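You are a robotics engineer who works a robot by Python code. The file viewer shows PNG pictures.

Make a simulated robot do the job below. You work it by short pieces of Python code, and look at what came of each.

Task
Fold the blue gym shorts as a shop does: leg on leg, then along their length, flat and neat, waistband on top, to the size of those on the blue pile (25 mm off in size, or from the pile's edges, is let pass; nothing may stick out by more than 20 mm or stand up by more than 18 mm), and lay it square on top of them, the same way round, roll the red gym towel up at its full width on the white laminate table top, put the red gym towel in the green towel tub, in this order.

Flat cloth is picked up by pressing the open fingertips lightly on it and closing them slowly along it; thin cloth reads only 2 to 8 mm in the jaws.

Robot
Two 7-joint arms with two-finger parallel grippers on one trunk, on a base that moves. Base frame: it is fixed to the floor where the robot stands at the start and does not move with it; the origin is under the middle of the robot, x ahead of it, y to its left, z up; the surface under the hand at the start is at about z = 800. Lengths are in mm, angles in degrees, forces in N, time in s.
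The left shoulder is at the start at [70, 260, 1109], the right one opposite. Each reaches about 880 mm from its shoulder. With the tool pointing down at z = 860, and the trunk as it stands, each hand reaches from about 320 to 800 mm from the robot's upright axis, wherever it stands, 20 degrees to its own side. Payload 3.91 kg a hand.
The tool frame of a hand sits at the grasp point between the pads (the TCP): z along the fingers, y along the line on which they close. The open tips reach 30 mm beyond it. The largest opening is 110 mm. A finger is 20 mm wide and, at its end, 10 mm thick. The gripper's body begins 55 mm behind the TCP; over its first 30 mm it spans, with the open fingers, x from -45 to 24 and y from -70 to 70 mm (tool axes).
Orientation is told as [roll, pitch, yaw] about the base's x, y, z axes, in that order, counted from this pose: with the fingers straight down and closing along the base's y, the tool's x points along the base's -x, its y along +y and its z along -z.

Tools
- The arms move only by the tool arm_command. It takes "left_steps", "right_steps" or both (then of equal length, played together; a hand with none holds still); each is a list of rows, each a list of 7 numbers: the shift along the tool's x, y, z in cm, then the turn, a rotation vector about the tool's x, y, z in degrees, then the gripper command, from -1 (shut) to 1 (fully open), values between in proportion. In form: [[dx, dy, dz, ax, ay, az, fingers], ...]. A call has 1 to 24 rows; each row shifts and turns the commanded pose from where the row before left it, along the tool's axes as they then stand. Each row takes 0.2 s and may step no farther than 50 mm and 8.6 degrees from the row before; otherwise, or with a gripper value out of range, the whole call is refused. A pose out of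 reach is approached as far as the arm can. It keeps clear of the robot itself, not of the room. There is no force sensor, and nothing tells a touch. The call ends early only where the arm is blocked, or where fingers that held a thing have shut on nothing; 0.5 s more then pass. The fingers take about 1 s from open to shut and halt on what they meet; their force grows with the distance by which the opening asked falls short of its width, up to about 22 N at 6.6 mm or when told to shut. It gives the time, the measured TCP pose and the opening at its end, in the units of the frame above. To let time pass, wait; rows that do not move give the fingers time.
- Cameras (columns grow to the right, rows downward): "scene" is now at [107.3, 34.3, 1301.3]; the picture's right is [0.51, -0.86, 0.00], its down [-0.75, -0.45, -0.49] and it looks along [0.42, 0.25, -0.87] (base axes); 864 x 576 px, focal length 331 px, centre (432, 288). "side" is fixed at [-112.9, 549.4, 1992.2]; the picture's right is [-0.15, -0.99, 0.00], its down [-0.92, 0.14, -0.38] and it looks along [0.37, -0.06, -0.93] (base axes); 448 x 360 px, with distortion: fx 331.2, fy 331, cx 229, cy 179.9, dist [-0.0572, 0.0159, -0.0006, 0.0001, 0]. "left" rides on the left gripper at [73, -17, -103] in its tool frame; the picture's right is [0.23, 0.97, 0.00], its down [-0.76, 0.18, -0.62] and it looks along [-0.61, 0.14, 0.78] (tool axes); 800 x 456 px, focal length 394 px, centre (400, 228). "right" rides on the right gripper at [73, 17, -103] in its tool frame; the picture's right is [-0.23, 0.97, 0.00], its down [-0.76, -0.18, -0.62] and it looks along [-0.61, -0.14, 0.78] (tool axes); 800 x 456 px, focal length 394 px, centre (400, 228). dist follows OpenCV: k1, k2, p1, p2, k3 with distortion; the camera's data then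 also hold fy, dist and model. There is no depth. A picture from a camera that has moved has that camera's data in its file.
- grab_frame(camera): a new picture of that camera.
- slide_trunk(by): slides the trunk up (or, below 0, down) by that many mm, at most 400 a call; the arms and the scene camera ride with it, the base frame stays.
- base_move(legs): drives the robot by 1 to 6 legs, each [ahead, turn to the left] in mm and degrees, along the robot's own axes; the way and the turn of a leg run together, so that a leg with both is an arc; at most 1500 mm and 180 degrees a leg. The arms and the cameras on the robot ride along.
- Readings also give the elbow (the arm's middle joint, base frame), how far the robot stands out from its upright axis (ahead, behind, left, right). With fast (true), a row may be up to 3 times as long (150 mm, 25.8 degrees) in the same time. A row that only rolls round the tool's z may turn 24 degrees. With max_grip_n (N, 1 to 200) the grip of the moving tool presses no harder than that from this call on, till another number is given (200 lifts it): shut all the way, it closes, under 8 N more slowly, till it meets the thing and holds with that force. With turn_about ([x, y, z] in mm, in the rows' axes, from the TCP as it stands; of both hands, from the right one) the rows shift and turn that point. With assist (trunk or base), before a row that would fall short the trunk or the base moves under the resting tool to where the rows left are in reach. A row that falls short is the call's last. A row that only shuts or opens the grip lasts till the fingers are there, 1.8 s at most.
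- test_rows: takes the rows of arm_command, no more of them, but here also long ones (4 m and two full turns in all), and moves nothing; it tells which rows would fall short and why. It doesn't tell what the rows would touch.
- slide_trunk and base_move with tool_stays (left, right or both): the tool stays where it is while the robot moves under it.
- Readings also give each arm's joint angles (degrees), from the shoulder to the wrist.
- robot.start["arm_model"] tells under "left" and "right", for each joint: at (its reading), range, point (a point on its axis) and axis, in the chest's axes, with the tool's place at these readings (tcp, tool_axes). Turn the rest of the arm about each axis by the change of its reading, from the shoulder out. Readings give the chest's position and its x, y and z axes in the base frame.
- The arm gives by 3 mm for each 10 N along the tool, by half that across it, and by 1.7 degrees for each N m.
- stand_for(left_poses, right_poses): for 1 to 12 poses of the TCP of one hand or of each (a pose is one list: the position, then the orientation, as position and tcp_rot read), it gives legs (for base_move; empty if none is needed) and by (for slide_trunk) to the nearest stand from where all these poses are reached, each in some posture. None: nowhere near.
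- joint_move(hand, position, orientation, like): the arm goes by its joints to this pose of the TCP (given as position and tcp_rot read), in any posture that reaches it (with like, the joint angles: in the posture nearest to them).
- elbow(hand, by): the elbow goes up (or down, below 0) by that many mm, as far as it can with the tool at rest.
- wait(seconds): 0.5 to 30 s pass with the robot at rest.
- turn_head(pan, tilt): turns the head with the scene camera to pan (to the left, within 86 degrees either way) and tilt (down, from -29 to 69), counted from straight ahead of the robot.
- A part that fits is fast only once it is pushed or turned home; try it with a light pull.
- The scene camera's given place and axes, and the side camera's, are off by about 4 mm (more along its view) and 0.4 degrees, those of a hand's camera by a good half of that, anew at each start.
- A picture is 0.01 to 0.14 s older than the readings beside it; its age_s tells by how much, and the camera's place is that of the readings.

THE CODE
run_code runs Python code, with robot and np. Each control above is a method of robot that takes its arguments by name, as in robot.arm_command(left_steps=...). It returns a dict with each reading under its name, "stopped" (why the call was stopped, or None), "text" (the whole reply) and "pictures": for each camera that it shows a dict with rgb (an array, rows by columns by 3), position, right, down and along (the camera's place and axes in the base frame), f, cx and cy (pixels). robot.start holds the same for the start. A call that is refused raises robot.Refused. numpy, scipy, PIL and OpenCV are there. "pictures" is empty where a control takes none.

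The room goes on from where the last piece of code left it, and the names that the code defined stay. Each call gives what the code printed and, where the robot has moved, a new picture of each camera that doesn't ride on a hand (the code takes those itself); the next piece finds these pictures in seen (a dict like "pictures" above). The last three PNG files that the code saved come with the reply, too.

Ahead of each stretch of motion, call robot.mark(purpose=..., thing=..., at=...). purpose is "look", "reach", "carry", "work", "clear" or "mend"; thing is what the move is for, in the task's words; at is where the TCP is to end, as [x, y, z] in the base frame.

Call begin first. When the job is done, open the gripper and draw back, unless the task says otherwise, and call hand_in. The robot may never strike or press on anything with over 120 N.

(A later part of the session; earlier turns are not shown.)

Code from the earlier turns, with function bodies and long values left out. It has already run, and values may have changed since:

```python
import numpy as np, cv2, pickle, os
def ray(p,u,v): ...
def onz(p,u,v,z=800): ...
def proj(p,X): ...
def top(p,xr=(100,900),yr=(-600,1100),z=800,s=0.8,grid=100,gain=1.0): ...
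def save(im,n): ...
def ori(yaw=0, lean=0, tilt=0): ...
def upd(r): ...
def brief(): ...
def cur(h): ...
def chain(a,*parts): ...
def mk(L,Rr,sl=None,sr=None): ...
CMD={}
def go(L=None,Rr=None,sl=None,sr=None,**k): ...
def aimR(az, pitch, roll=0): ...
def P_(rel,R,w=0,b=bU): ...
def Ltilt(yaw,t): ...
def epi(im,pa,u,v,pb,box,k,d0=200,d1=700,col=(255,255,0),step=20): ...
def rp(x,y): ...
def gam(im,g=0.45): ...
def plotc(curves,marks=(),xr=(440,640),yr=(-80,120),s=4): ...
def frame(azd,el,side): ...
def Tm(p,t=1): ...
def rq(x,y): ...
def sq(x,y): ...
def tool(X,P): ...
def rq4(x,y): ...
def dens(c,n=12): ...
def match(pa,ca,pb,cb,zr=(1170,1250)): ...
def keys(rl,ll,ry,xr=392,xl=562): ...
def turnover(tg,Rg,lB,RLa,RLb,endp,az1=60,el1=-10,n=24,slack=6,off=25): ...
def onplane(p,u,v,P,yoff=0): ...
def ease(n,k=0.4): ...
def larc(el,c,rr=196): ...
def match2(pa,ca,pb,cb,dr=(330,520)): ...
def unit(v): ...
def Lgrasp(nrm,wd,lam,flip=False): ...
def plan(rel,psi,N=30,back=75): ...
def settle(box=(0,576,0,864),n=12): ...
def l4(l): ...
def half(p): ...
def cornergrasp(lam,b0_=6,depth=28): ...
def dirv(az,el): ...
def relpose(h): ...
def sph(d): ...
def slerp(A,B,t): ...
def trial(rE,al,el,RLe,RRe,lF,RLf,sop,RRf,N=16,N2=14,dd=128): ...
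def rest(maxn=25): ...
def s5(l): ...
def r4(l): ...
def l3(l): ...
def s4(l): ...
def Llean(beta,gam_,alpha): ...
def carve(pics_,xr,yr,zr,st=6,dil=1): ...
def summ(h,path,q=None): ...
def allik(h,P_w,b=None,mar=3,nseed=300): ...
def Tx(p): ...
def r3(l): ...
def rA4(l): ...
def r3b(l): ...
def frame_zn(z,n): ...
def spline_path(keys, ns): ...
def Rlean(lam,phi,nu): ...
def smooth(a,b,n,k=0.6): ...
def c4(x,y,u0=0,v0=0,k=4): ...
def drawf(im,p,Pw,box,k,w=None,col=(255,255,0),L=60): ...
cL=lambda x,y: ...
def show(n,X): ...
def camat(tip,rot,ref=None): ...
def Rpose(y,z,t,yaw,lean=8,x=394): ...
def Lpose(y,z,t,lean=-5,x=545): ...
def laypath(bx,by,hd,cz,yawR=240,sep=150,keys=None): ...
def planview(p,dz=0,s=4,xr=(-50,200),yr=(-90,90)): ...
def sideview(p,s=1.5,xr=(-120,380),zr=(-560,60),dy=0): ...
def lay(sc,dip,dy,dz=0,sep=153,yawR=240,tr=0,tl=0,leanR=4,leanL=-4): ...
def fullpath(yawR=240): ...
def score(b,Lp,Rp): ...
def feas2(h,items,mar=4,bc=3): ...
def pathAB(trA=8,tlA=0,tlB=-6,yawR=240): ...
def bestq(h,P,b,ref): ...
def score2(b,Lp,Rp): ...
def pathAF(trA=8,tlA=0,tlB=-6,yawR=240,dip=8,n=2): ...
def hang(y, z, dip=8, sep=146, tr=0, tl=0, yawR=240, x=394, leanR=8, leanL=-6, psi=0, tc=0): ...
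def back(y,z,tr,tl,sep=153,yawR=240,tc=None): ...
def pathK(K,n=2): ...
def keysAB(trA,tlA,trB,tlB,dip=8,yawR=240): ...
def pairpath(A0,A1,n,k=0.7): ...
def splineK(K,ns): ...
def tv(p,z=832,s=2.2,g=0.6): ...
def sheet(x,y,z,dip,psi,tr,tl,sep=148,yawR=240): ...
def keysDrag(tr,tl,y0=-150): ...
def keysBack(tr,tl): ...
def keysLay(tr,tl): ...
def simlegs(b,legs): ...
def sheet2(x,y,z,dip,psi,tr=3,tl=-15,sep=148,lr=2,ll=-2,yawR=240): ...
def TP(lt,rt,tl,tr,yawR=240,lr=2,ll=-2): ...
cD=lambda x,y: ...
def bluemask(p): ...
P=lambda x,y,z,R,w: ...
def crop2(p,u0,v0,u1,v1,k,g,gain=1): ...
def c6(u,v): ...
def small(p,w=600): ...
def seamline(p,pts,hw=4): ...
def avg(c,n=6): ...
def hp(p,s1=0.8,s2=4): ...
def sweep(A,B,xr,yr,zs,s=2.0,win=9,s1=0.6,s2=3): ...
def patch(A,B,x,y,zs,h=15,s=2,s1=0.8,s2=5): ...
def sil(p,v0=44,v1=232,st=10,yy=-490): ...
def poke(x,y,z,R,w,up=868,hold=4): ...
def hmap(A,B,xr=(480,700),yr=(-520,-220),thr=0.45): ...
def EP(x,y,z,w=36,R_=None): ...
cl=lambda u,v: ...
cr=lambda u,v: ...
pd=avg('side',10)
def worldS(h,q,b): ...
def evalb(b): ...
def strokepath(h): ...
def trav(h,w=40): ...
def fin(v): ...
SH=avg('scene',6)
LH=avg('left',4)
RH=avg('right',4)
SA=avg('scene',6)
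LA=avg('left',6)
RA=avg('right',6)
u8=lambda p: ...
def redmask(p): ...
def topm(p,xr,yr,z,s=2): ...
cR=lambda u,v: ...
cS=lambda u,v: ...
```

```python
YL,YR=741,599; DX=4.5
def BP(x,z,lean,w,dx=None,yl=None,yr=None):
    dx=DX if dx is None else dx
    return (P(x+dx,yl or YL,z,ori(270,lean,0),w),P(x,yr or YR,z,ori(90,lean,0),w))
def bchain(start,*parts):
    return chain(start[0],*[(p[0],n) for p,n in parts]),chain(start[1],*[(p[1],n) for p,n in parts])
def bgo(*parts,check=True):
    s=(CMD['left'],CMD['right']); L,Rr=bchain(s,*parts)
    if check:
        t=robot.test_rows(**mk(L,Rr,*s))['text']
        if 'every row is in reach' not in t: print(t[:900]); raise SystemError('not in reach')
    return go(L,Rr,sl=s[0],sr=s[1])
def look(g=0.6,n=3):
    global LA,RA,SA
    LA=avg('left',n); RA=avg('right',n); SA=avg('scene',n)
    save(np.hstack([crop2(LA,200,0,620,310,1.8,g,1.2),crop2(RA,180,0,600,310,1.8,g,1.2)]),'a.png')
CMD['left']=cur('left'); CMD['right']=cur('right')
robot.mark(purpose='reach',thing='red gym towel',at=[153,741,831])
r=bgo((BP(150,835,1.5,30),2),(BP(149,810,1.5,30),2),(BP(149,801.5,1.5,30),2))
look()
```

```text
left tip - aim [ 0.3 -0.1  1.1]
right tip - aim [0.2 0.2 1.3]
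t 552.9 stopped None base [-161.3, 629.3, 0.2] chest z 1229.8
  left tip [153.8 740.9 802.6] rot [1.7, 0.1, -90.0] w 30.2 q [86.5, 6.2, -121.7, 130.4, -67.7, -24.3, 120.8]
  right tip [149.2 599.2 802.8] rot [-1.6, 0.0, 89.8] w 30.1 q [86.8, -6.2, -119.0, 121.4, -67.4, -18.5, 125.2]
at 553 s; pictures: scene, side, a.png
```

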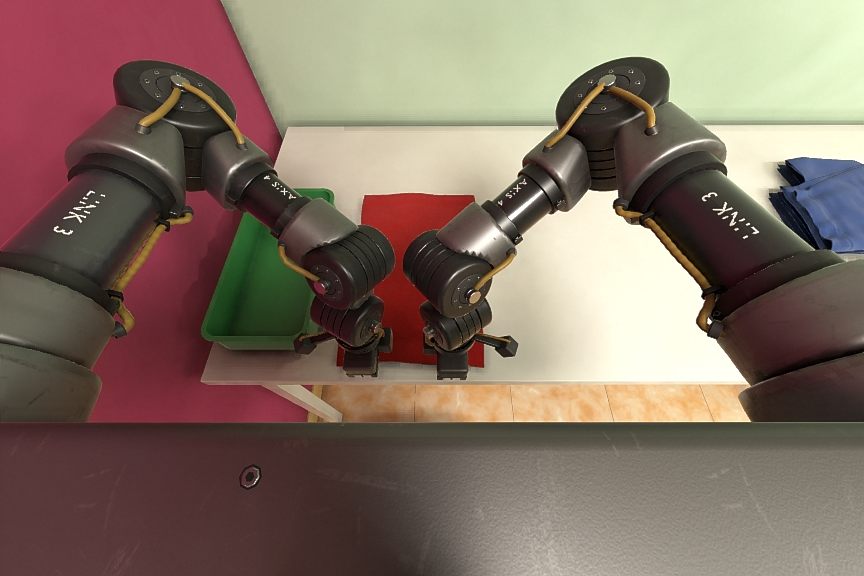

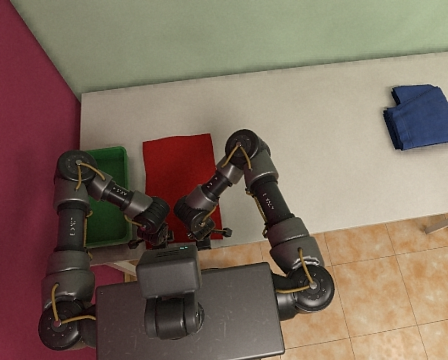

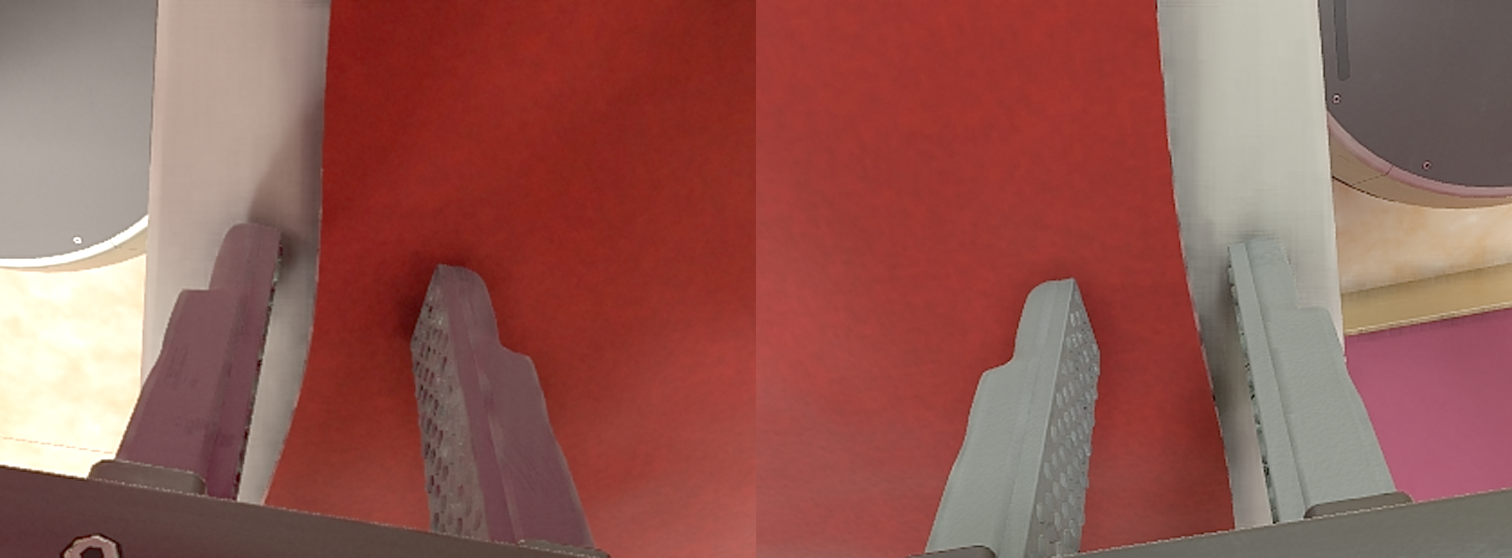

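```python
r=bgo((BP(149,800.8,5,27),1),(BP(149,801.2,5,6),6),(BP(149,801.5,4,0),1),(BP(149,801.5,4,0),2))
look()
```

```text
left tip - aim [-0.4 -0.8  2.9]
right tip - aim [-1.2  0.2  3.1]
t 556.4 stopped None base [-161.3, 629.3, 0.2] chest z 1229.6
  left tip [153.1 740.2 804.4] rot [4.4, -0.1, -90.1] w 7.0 q [87.2, 4.0, -123.2, 132.1, -68.4, -27.5, 124.8]
  right tip [147.8 599.2 804.6] rot [-4.3, 0.1, 90.1] w 7.2 q [87.8, -8.4, -120.5, 123.1, -68.0, -21.1, 129.0]
at 556 s; pictures: scene, side, a.png
```

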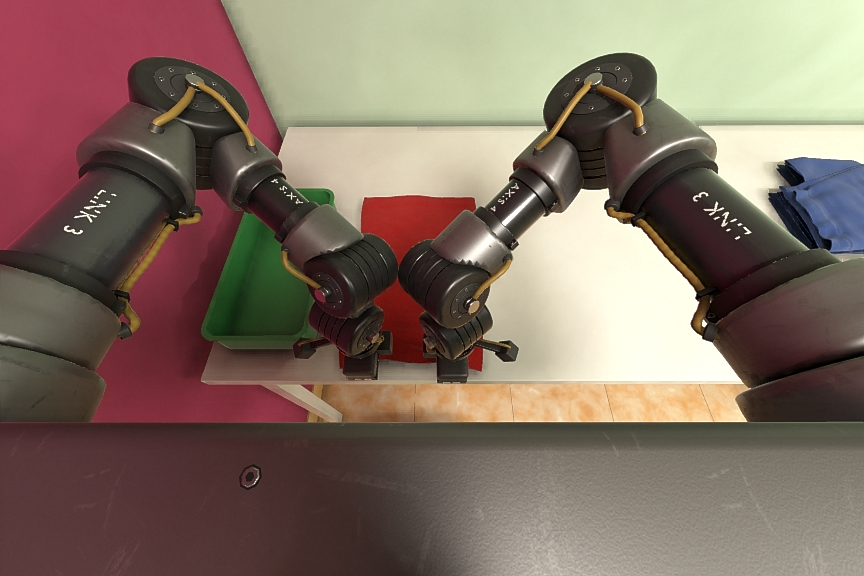

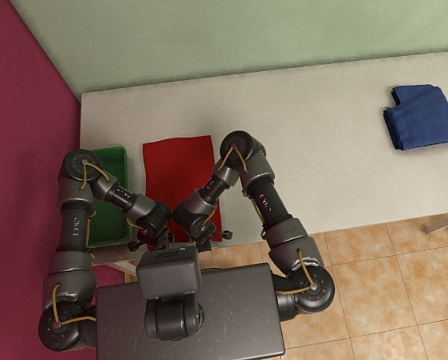

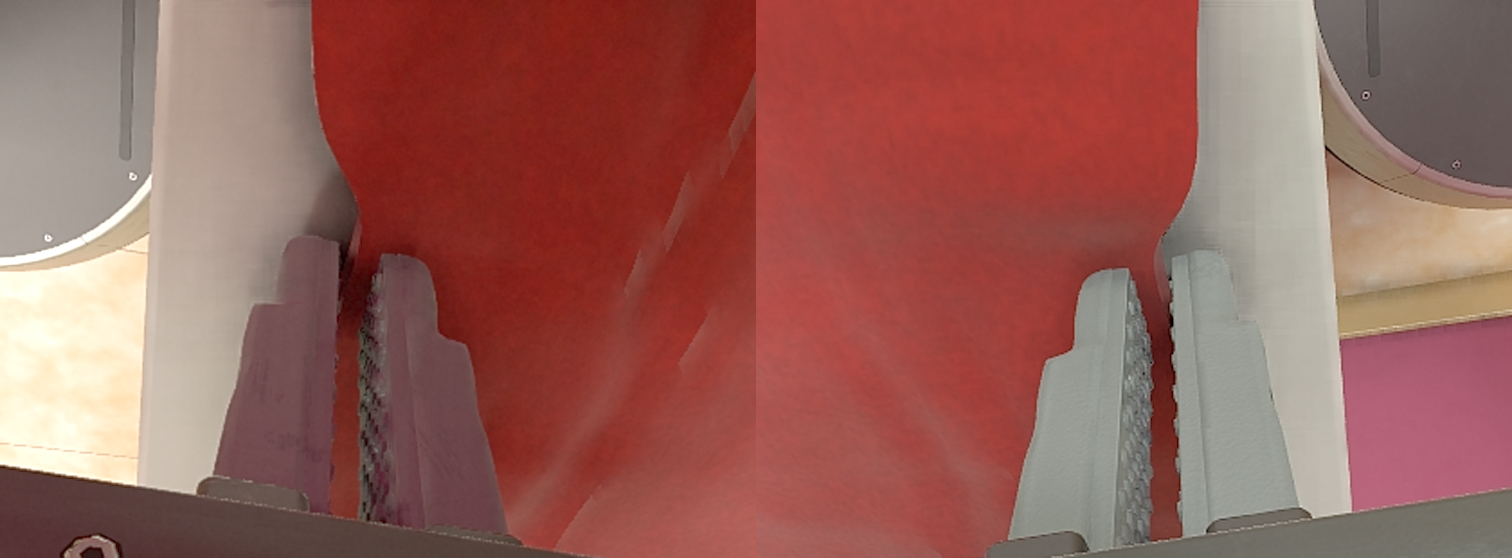

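```python
robot.mark(purpose='work',thing='red gym towel',at=[236,741,842])
r=bgo((BP(151,815,-3,0),1),(BP(160,832,-14,0),2),(BP(178,842,-28,0),2))
look()
save(crop2(SA,320,290,510,400,6,0.6),'b.png')
```

```text
left tip - aim [ 0.2  0.8 -1.1]
right tip - aim [ 0.1  0.1 -0.1]
t 558.8 stopped None base [-161.3, 629.3, 0.2] chest z 1229.6
  left tip [182.7 741.8 840.9] rot [-28.1, 0.0, -90.1] w 3.0 q [89.8, 13.6, -116.3, 106.7, -64.0, 20.6, 91.4]
  right tip [178.1 599.1 841.9] rot [28.1, -0.1, 90.2] w 2.7 q [88.6, 2.4, -113.9, 99.2, -63.5, 22.9, 96.2]
at 560 s; pictures: scene, side, a.png, b.png
```

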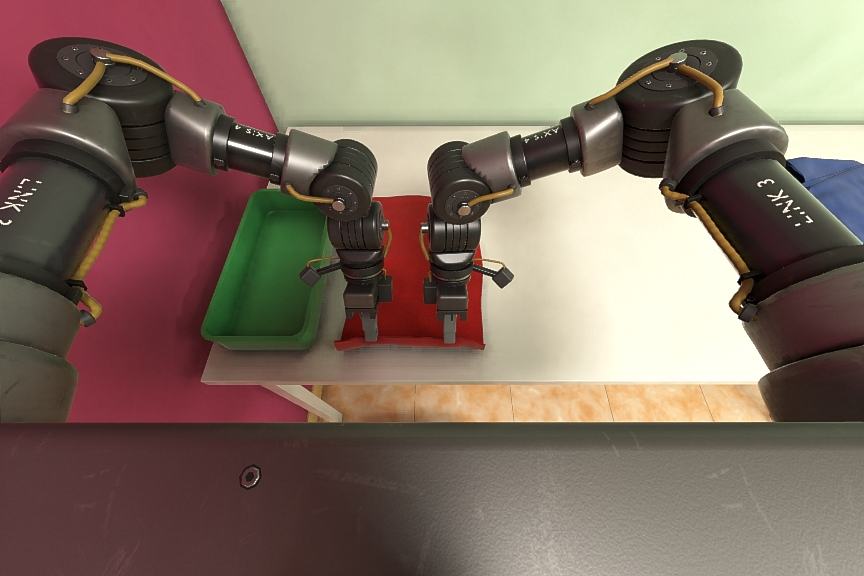

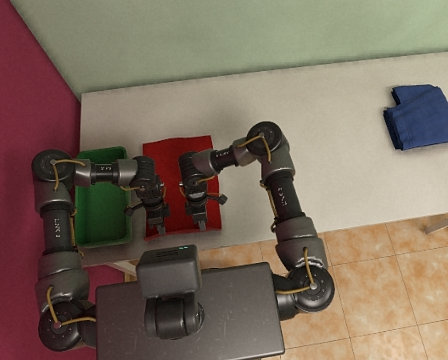

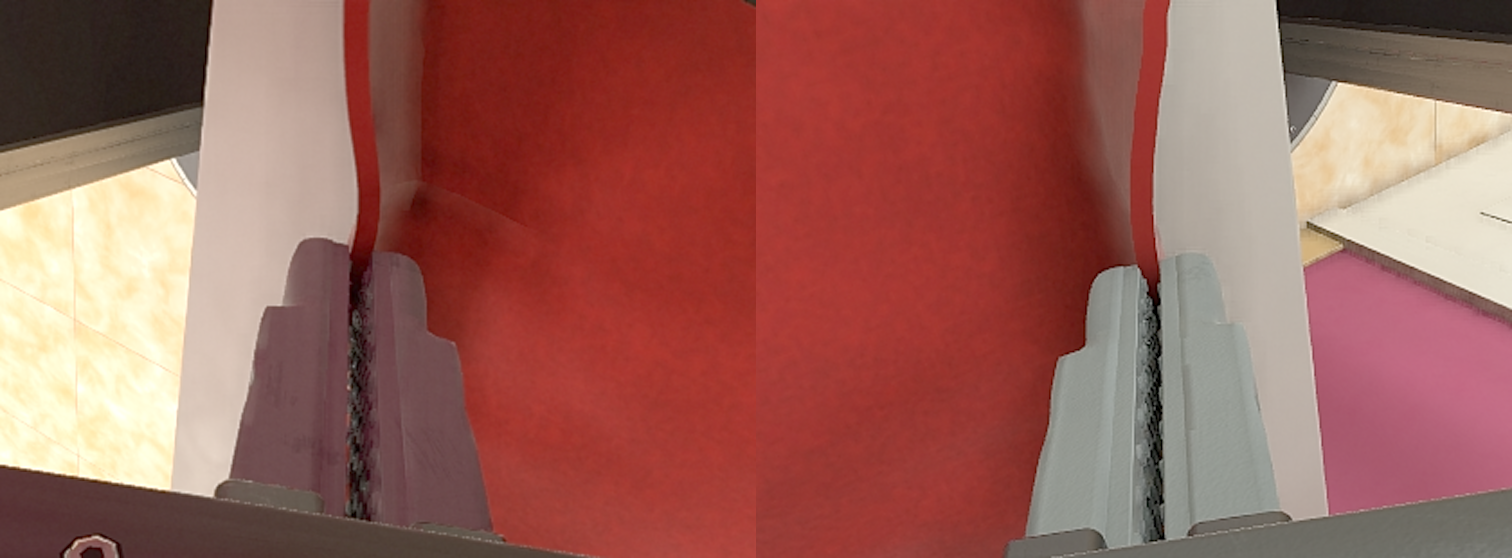

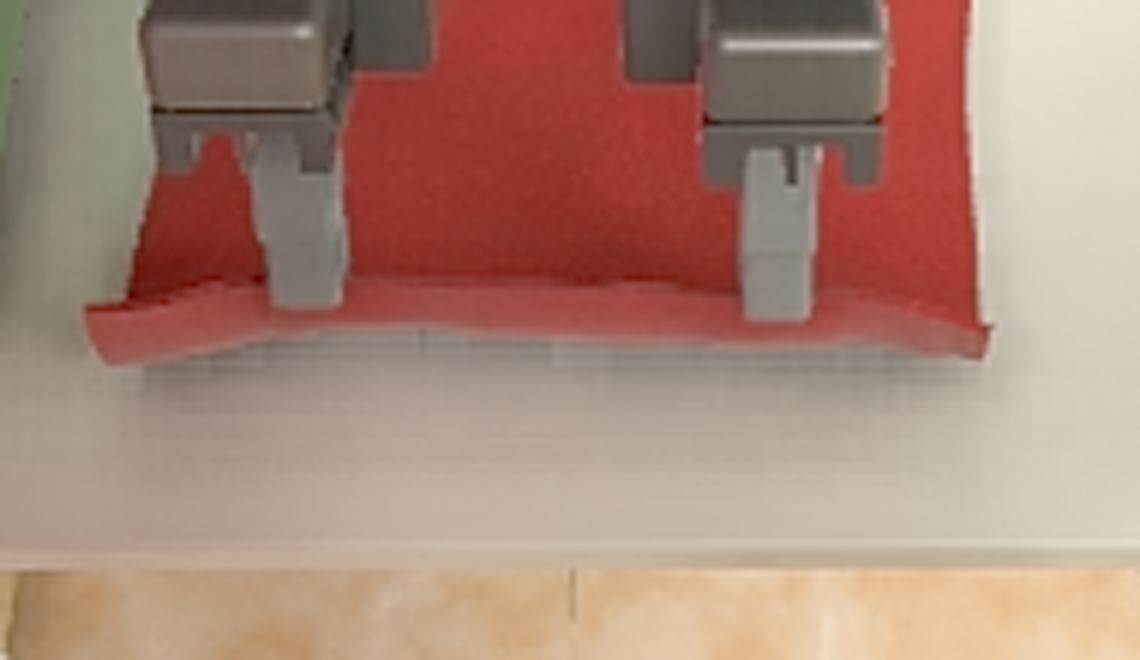

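```python
r=bgo((BP(197,836,-40,0),2),(BP(209,819,-50,0),2))
look()
save(crop2(SA,320,270,510,380,6,0.6),'b.png')
def rear(p,z,xr=(110,420)):
    m=topm(p,xr,(500,840),z); out=[]
    for y in range(540,811,30):
        c=int((840-y)*2); rr=np.where(m[:,c])[0]
        out.append(round(xr[1]-(rr.max()+1)/2) if len(rr) else None)
    return out
print(rear(SA,810))
```

```text
left tip - aim [-0.5  0.6 -0.6]
right tip - aim [ 0.1 -0.1 -0.2]
t 565.9 stopped None base [-161.3, 629.3, 0.2] chest z 1229.9
  left tip [213.  741.6 818.4] rot [-49.9, 0.0, -90.0] w 3.0 q [85.3, 0.7, -131.1, 71.5, -68.8, 55.0, 64.3]
  right tip [209.1 598.9 818.8] rot [50.1, 0.1, 90.1] w 2.7 q [83.8, -10.3, -131.5, 62.1, -68.3, 60.3, 67.5]
[182, 186, 184, 184, 184, 184, 186, 184, 182, 184]
at 566 s; pictures: scene, side, a.png, b.png
```

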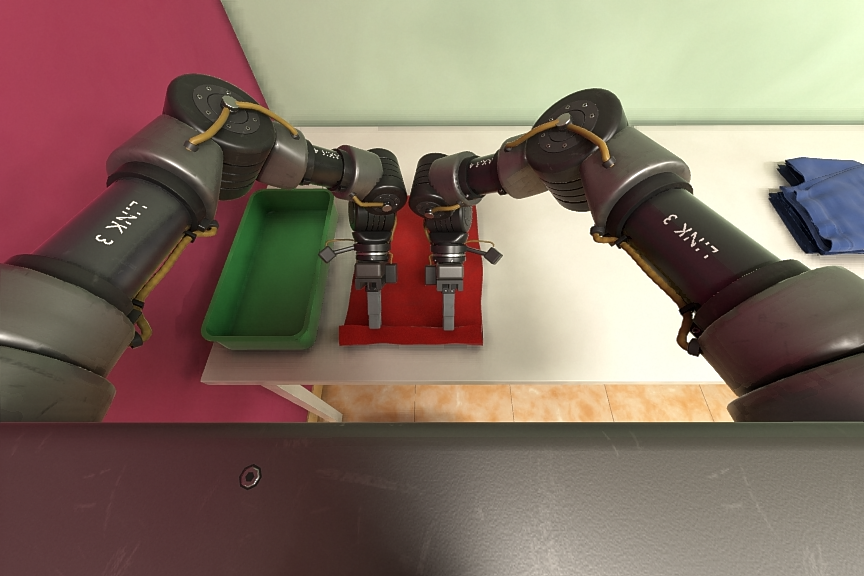

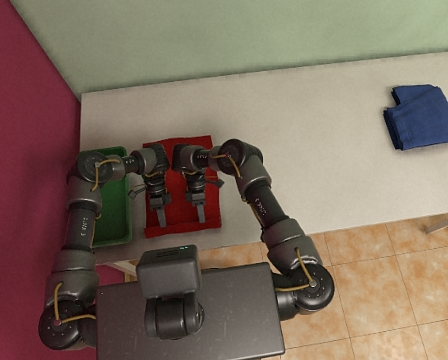

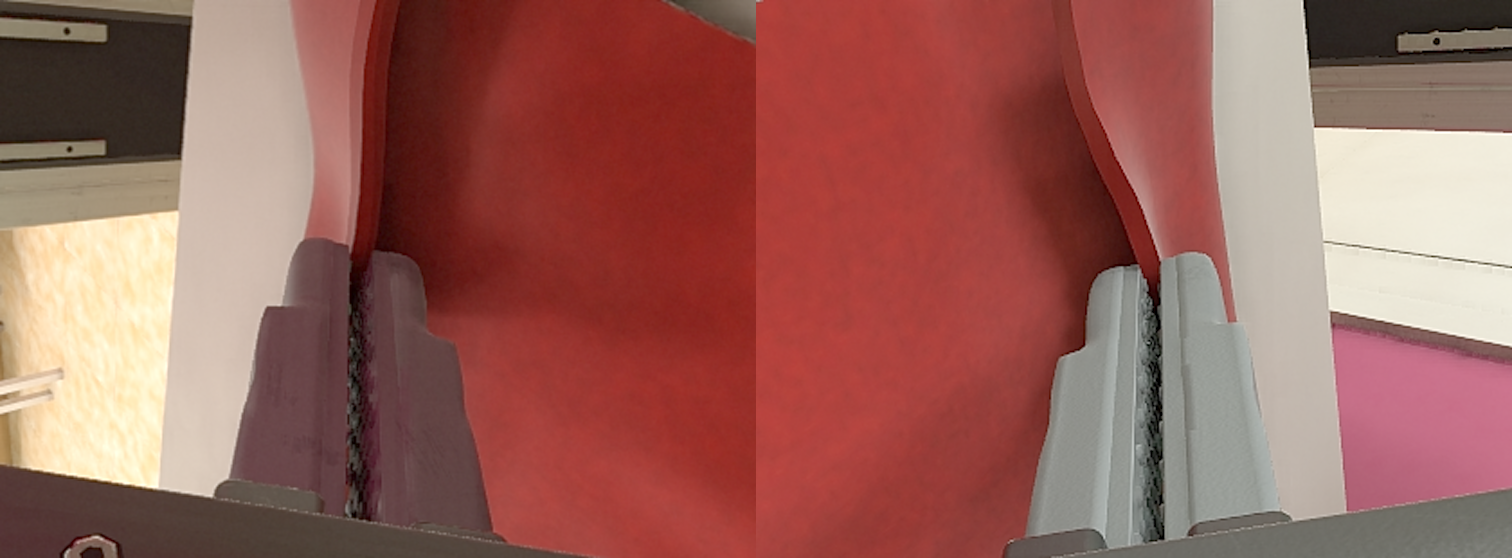

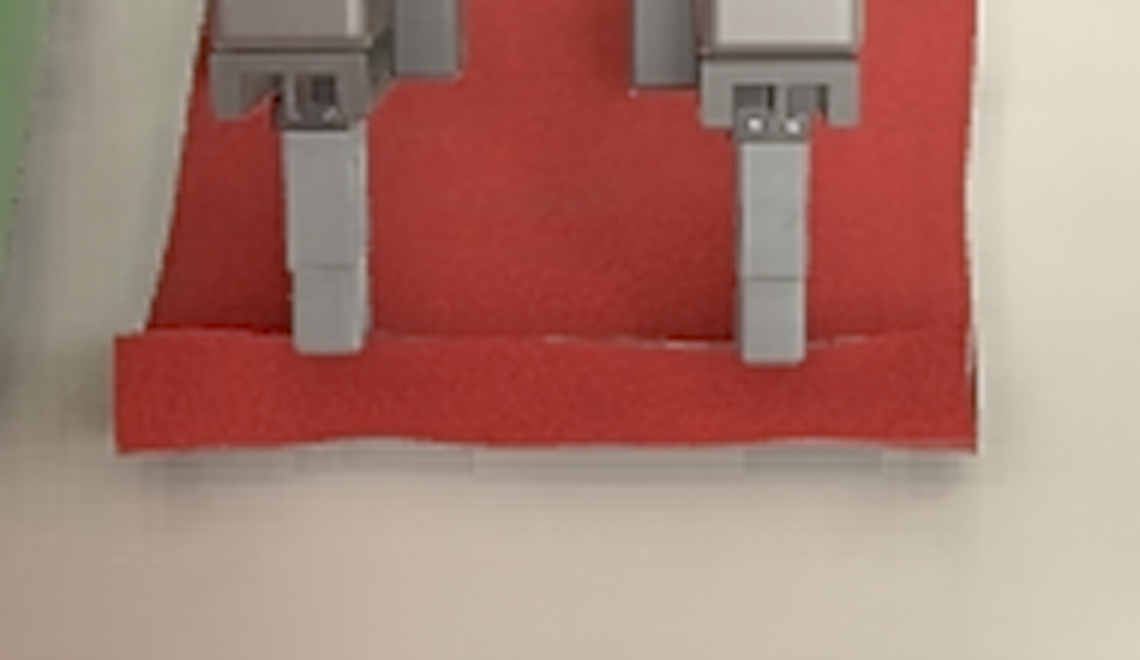

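```python
r=bgo((BP(206.5,822,-50,20),2),(BP(206.5,822,-49,20),1),(BP(214,822,-46,22),2))
look()
save(crop2(SA,320,270,510,380,6,0.6),'b.png'); print(rear(SA,810))
```

```text
left tip - aim [ 0.1  0.8 -1. ]
right tip - aim [ 0.4 -0.  -0.7]
t 567.8 stopped None base [-161.3, 629.3, 0.2] chest z 1230.2
  left tip [218.6 741.8 821. ] rot [-46.2, 0.1, -90.0] w 23.0 q [87.1, 2.6, -129.7, 75.8, -65.9, 50.5, 68.7]
  right tip [214.4 599.  821.3] rot [45.9, 0.1, 90.0] w 22.7 q [84.8, -7.6, -126.8, 66.7, -68.2, 53.0, 71.1]
[171, 173, 174, 174, 176, 178, 182, 182, 180, 190]
at 568 s; pictures: scene, side, a.png, b.png
```

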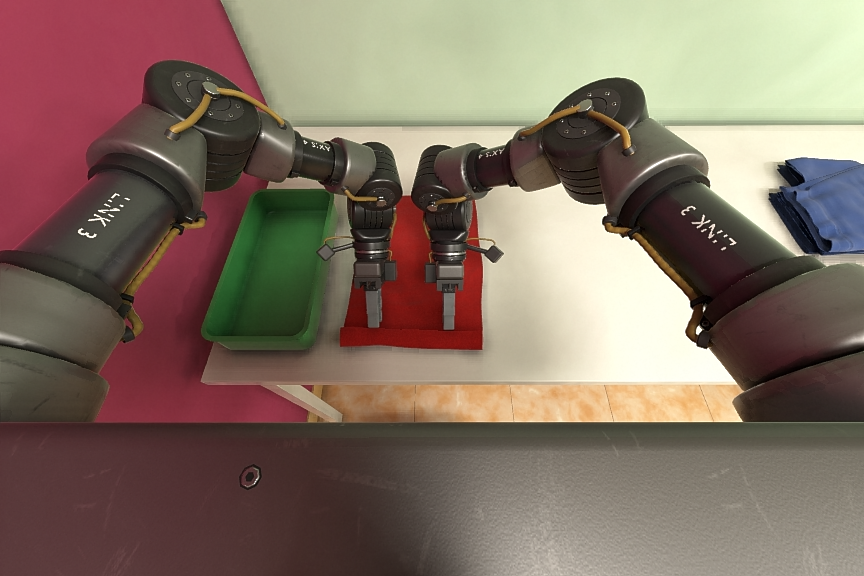

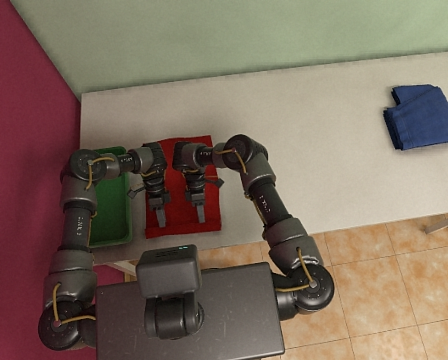

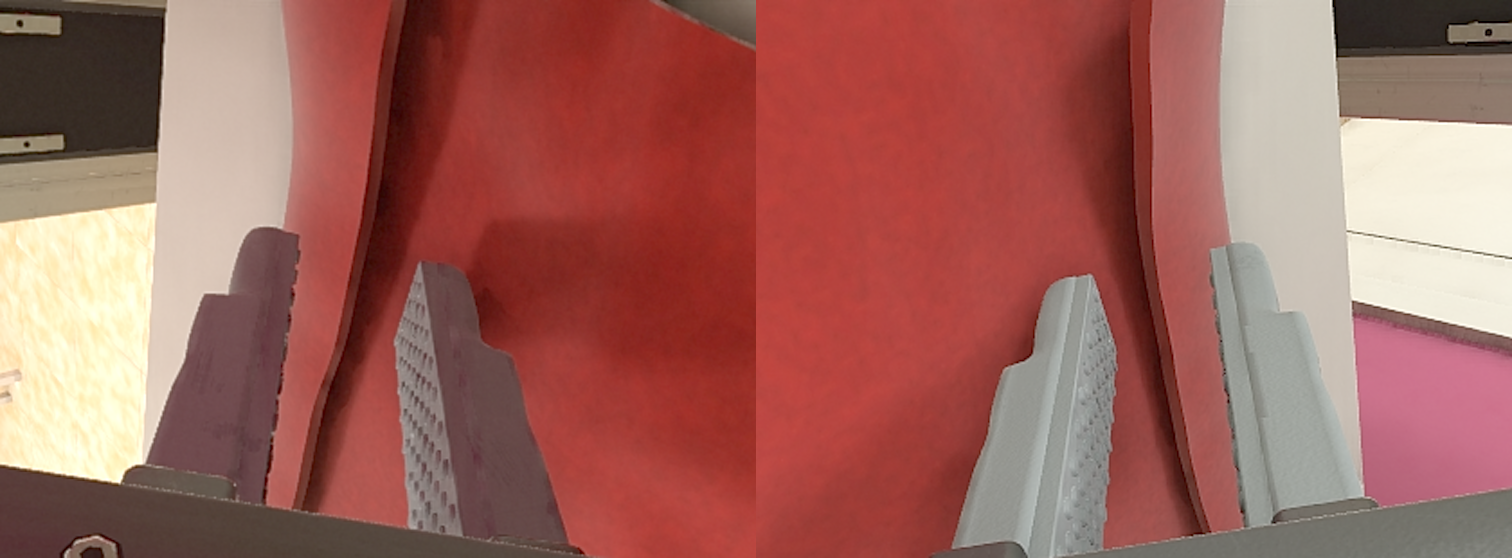

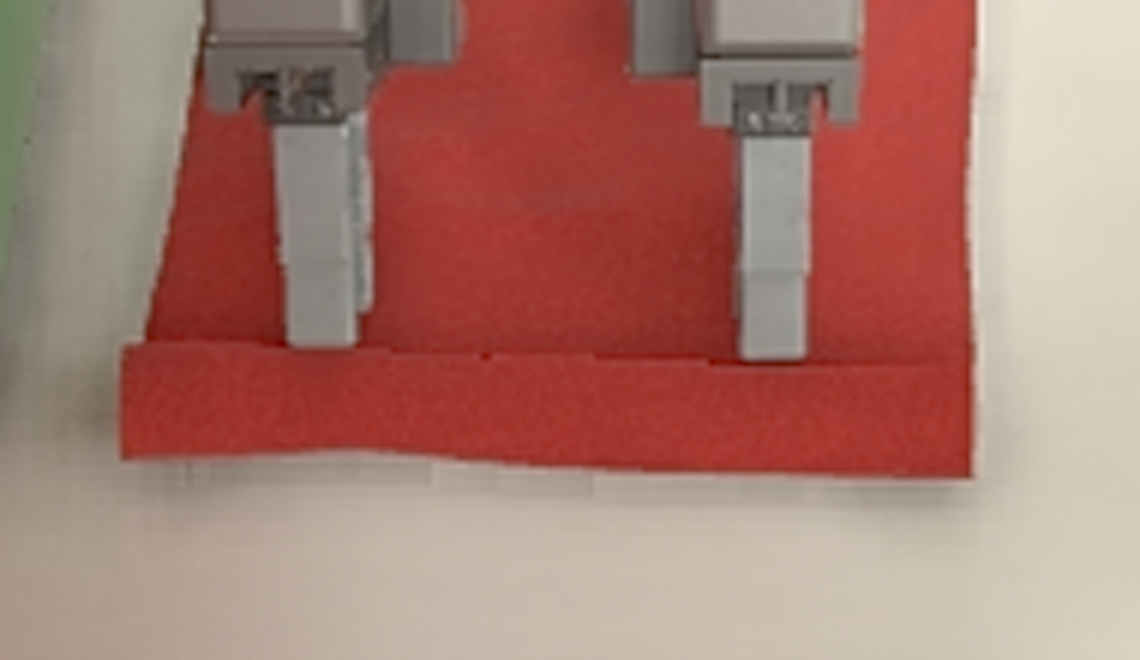

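```python
pxL=lambda pts:np.array(pts,float)/1.8+[200,0]
pxR=lambda pts:(np.array(pts,float)-[756,0])/1.8+[180,0]
eS=np.array([(125,346),(220,343),(320,348),(450,355),(600,357),(720,364),(850,366),(970,366)])/6+[320,270]
# scene offset: it reads about 5 mm too far in x
def corrS(p):
    q=dict(p); q['position']=np.array(p['position'])+[-5,0,0]; return q
for X,D in match2(RA,pxR([(1147,0),(1152,130),(1155,260),(1175,380),(1205,500)]),corrS(SA),eS,(100,300)): print('R edge',X.round(1),round(D,2))
for X,D in match2(LA,pxL([(390,0),(378,140),(355,260),(330,375),(300,500)]),corrS(SA),eS,(100,300)): print('L edge',X.round(1),round(D,2))
# finger tip check in the scene picture
for h,px in(('left',(322,347)),('right',(773,360))):
    p=cur(h); n=p[1][:,1]*np.sign(p[1][2,1]); X=p[0]+n*(p[2]/2+3); print(h,X.round(1),((proj(corrS(SA),X)-[320,270])*6).round(),px)
for nm,q,pts in(('R',RA,pxR([(1222,60),(1220,150),(1228,235)])),('L',LA,pxL([(287,40),(293,140),(284,222)]))):
    for u,v in pts:
        o,d=ray(q,u,v); print(nm,'top tangent',[(o+d*(z-o[2])/d[2]).round(0) for z in (815,822,828)])
```

```text
R edge [200.4 545.8 822.9] 0.07
R edge [202.2 568.1 818.5] 0.11
R edge [205.1 596.2 813.1] 0.15
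R edge [206.8 629.8 811.1] 0.32
R edge [209.1 670.9 813.1] 0.62
L edge [208.7 796.1 821.4] 0.16
L edge [210.7 772.4 818.1] 0.33
L edge [210.4 745.6 815.6] 0.23
L edge [208.7 711.4 812.1] 0.6
L edge [209.2 665.5 811.8] 0.36
left [209.  741.8 831.1] [325. 332.] (322, 347)
right [204.6 599.  831.4] [767. 344.] (773, 360)
R top tangent [array([175., 564., 815.]), array([183., 561., 822.]), array([189., 559., 828.])]
R top tangent [array([180., 581., 815.]), array([188., 578., 822.]), array([194., 575., 828.])]
R top tangent [array([183., 601., 815.]), array([190., 596., 822.]), array([196., 592., 828.])]
L top tangent [array([177., 780., 815.]), array([185., 782., 822.]), array([192., 784., 828.])]
L top tangent [array([184., 762., 815.]), array([191., 765., 822.]), array([198., 768., 828.])]
L top tangent [array([186., 743., 815.]), array([193., 747., 822.]), array([199., 751., 828.])]
at 568 s; pictures: none, as the robot has not moved
```

```python
YL,YR=749,591
r=bgo((BP(212,832,-38,28,dx=5,yl=743,yr=597),1),(BP(190,836,-14,36,dx=6,yl=748,yr=592),3),(BP(179,828,0,36,dx=6.5),2),(BP(178,809.5,2,36,dx=6.5),2))
look()
```

```text
left tip - aim [-0.8  0.8 -0.1]
right tip - aim [-0.6 -0.5  0.1]
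t 570.1 stopped None base [-161.3, 629.3, 0.2] chest z 1228.3
  left tip [183.7 749.8 809.4] rot [1.9, 0.0, -90.3] w 36.0 q [89.9, 9.4, -122.5, 127.6, -64.1, -21.0, 113.7]
  right tip [177.4 590.5 809.6] rot [-1.9, -0.2, 89.9] w 36.6 q [88.2, -2.2, -117.7, 119.8, -67.2, -16.7, 119.6]
at 570 s; pictures: scene, side, a.png
```

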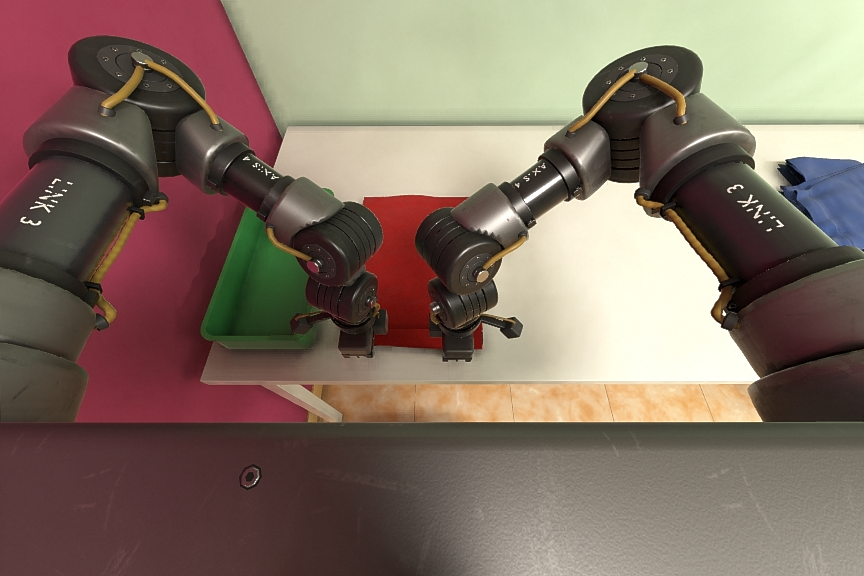

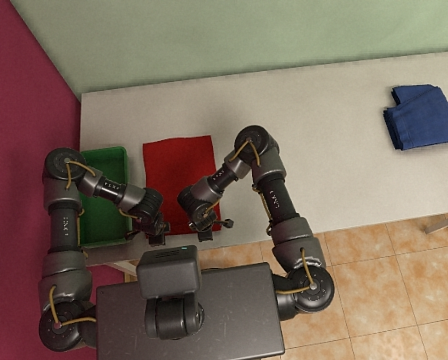

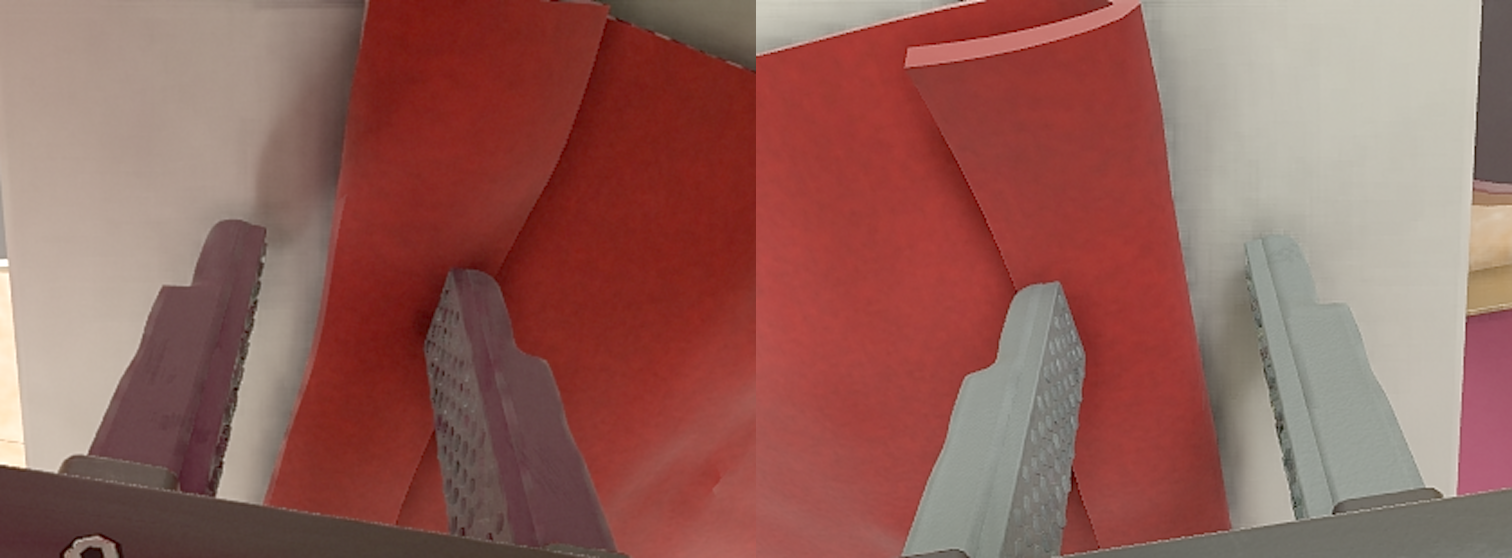

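```python
r=bgo((BP(184,808.5,2,23,dx=6.5),2),(BP(187,808.5,0,6,dx=6.5),4),(BP(187,809,-2,0,dx=6.5),1),(BP(187,809,-2,0,dx=6.5),1))
look()
```

```text
left tip - aim [-0.4  0.8 -0.3]
right tip - aim [ 0.2 -0.2  0. ]
t 572.1 stopped None base [-161.3, 629.3, 0.2] chest z 1230.4
  left tip [193.1 749.8 808.7] rot [-1.9, 0.1, -90.0] w 0.0 q [89.8, 11.5, -121.4, 123.3, -62.6, -15.1, 107.6]
  right tip [187.2 590.8 809. ] rot [2.0, -0.1, 89.9] w 0.0 q [88.3, -0.2, -117.4, 115.5, -64.7, -11.2, 113.3]
at 572 s; pictures: scene, side, a.png
```

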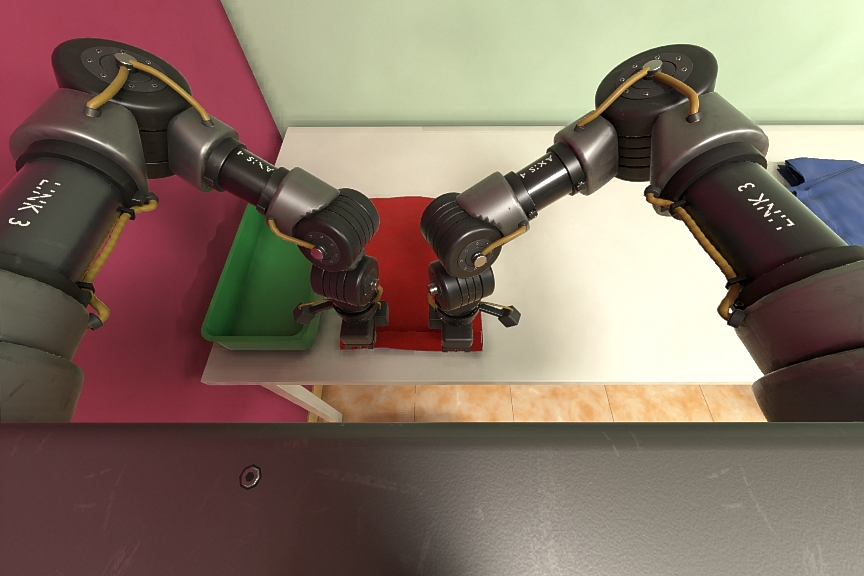

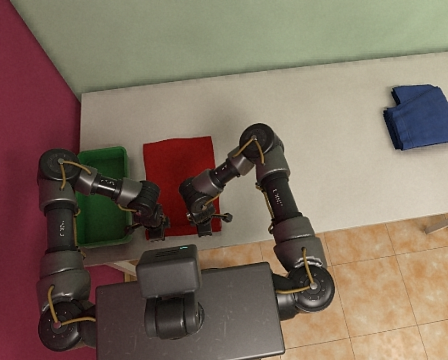

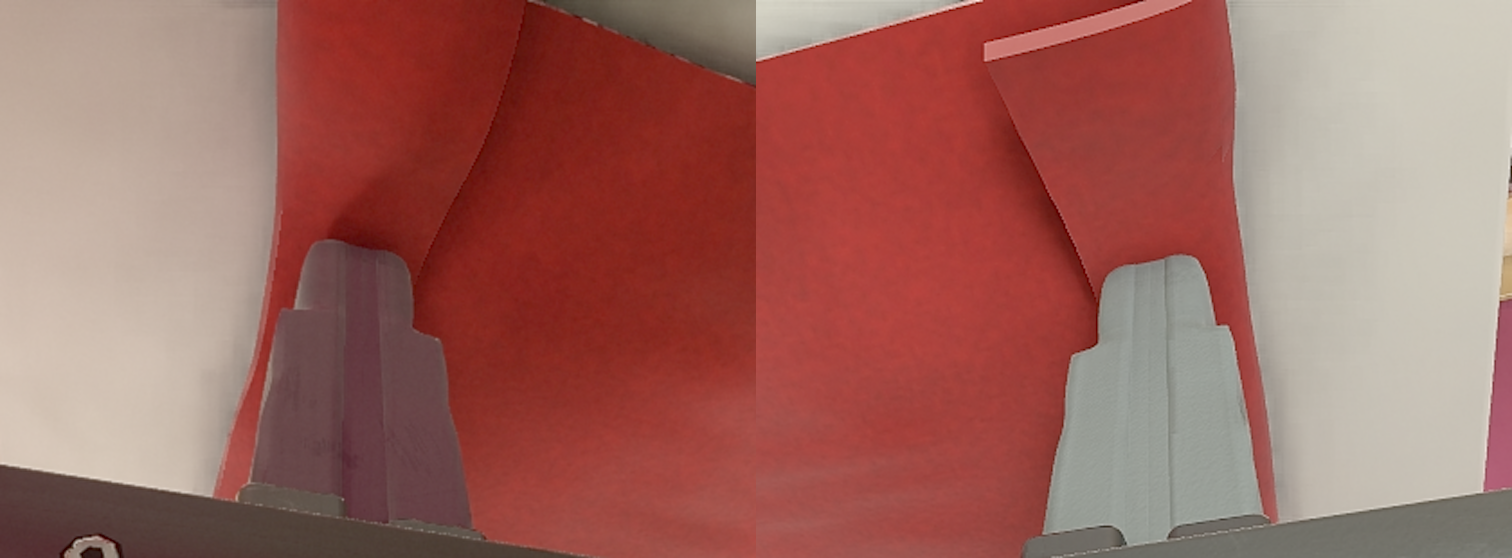

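```python
def FP(xf,zf,lean,w,**k):
    # pose from the front finger's inner tip edge
    l=np.radians(lean); return BP(xf-w/2*np.cos(l),zf-w/2*np.sin(l),lean,w,**k)
def RP(xr,zr,lean,w,**k):
    l=np.radians(lean); return BP(xr+w/2*np.cos(l),zr+w/2*np.sin(l),lean,w,**k)
robot.mark(purpose='mend',thing='red gym towel',at=[180,749,834])
r=bgo((BP(197,808.5,-6,0,dx=6),2),(FP(198,808,-12,14,dx=6),2),(FP(198,808,-12,42,dx=6),3),(FP(198,808,-4,42,dx=6),1),(FP(198,808,8.5,42,dx=6),2))
look()
```

```text
left tip - aim [-0.6  1.3 -0.2]
right tip - aim [-0.  -0.7  0. ]
t 574.7 stopped None base [-161.3, 629.3, 0.2] chest z 1229.4
  left tip [182.6 750.3 804.7] rot [8.5, 0.0, -89.9] w 42.4 q [88.9, 5.3, -125.4, 130.9, -67.4, -30.5, 122.5]
  right tip [177.2 590.3 804.9] rot [-8.6, 0.1, 89.9] w 42.4 q [88.1, -6.9, -120.9, 122.4, -70.0, -24.4, 127.9]
at 575 s; pictures: scene, side, a.png
```

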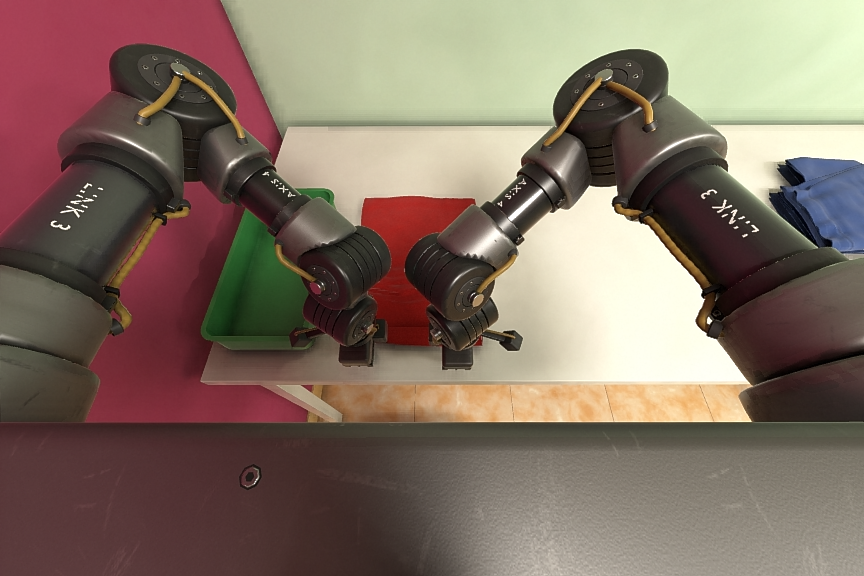

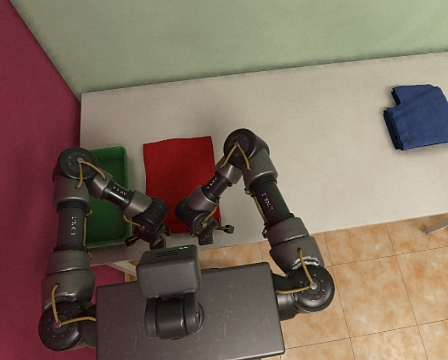

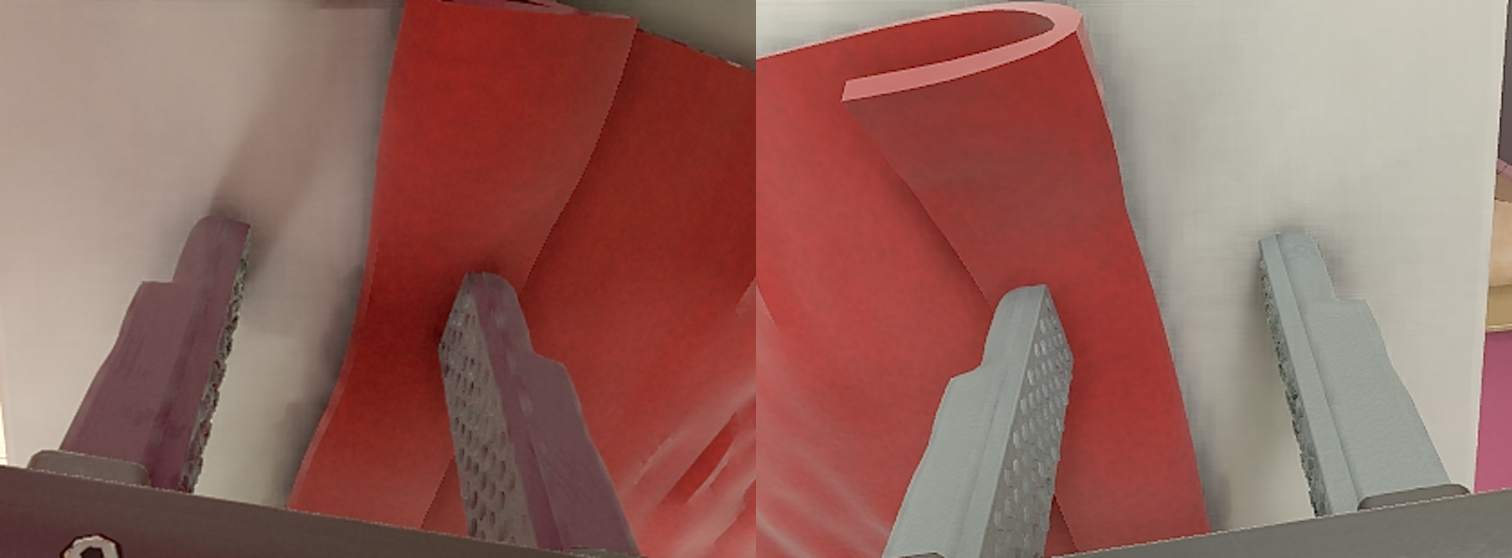

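```python
robot.mark(purpose='work',thing='red gym towel',at=[192,749,836])
r=bgo((RP(168,802.2,9,30,dx=5.5),2),(RP(178,802.8,9,19,dx=5.5),2),(RP(182,805.5,6,7,dx=5.5),3),(BP(185.5,806.5,4,0,dx=5.5),1),(BP(185.5,807,3,0,dx=5.5),1))
look()
```

```text
left tip - aim [-0.8  1.   0.3]
right tip - aim [0.1 0.1 1.8]
t 577.1 stopped None base [-161.3, 629.3, 0.2] chest z 1229.3
  left tip [190.2 750.  807.3] rot [3.2, 0.2, -90.0] w 0.0 q [89.6, 9.3, -122.7, 126.9, -64.5, -22.2, 113.6]
  right tip [185.6 591.1 808.8] rot [-3.2, 0.0, 89.9] w 6.6 q [88.5, -2.6, -118.4, 118.8, -67.1, -17.4, 119.2]
at 577 s; pictures: scene, side, a.png
```

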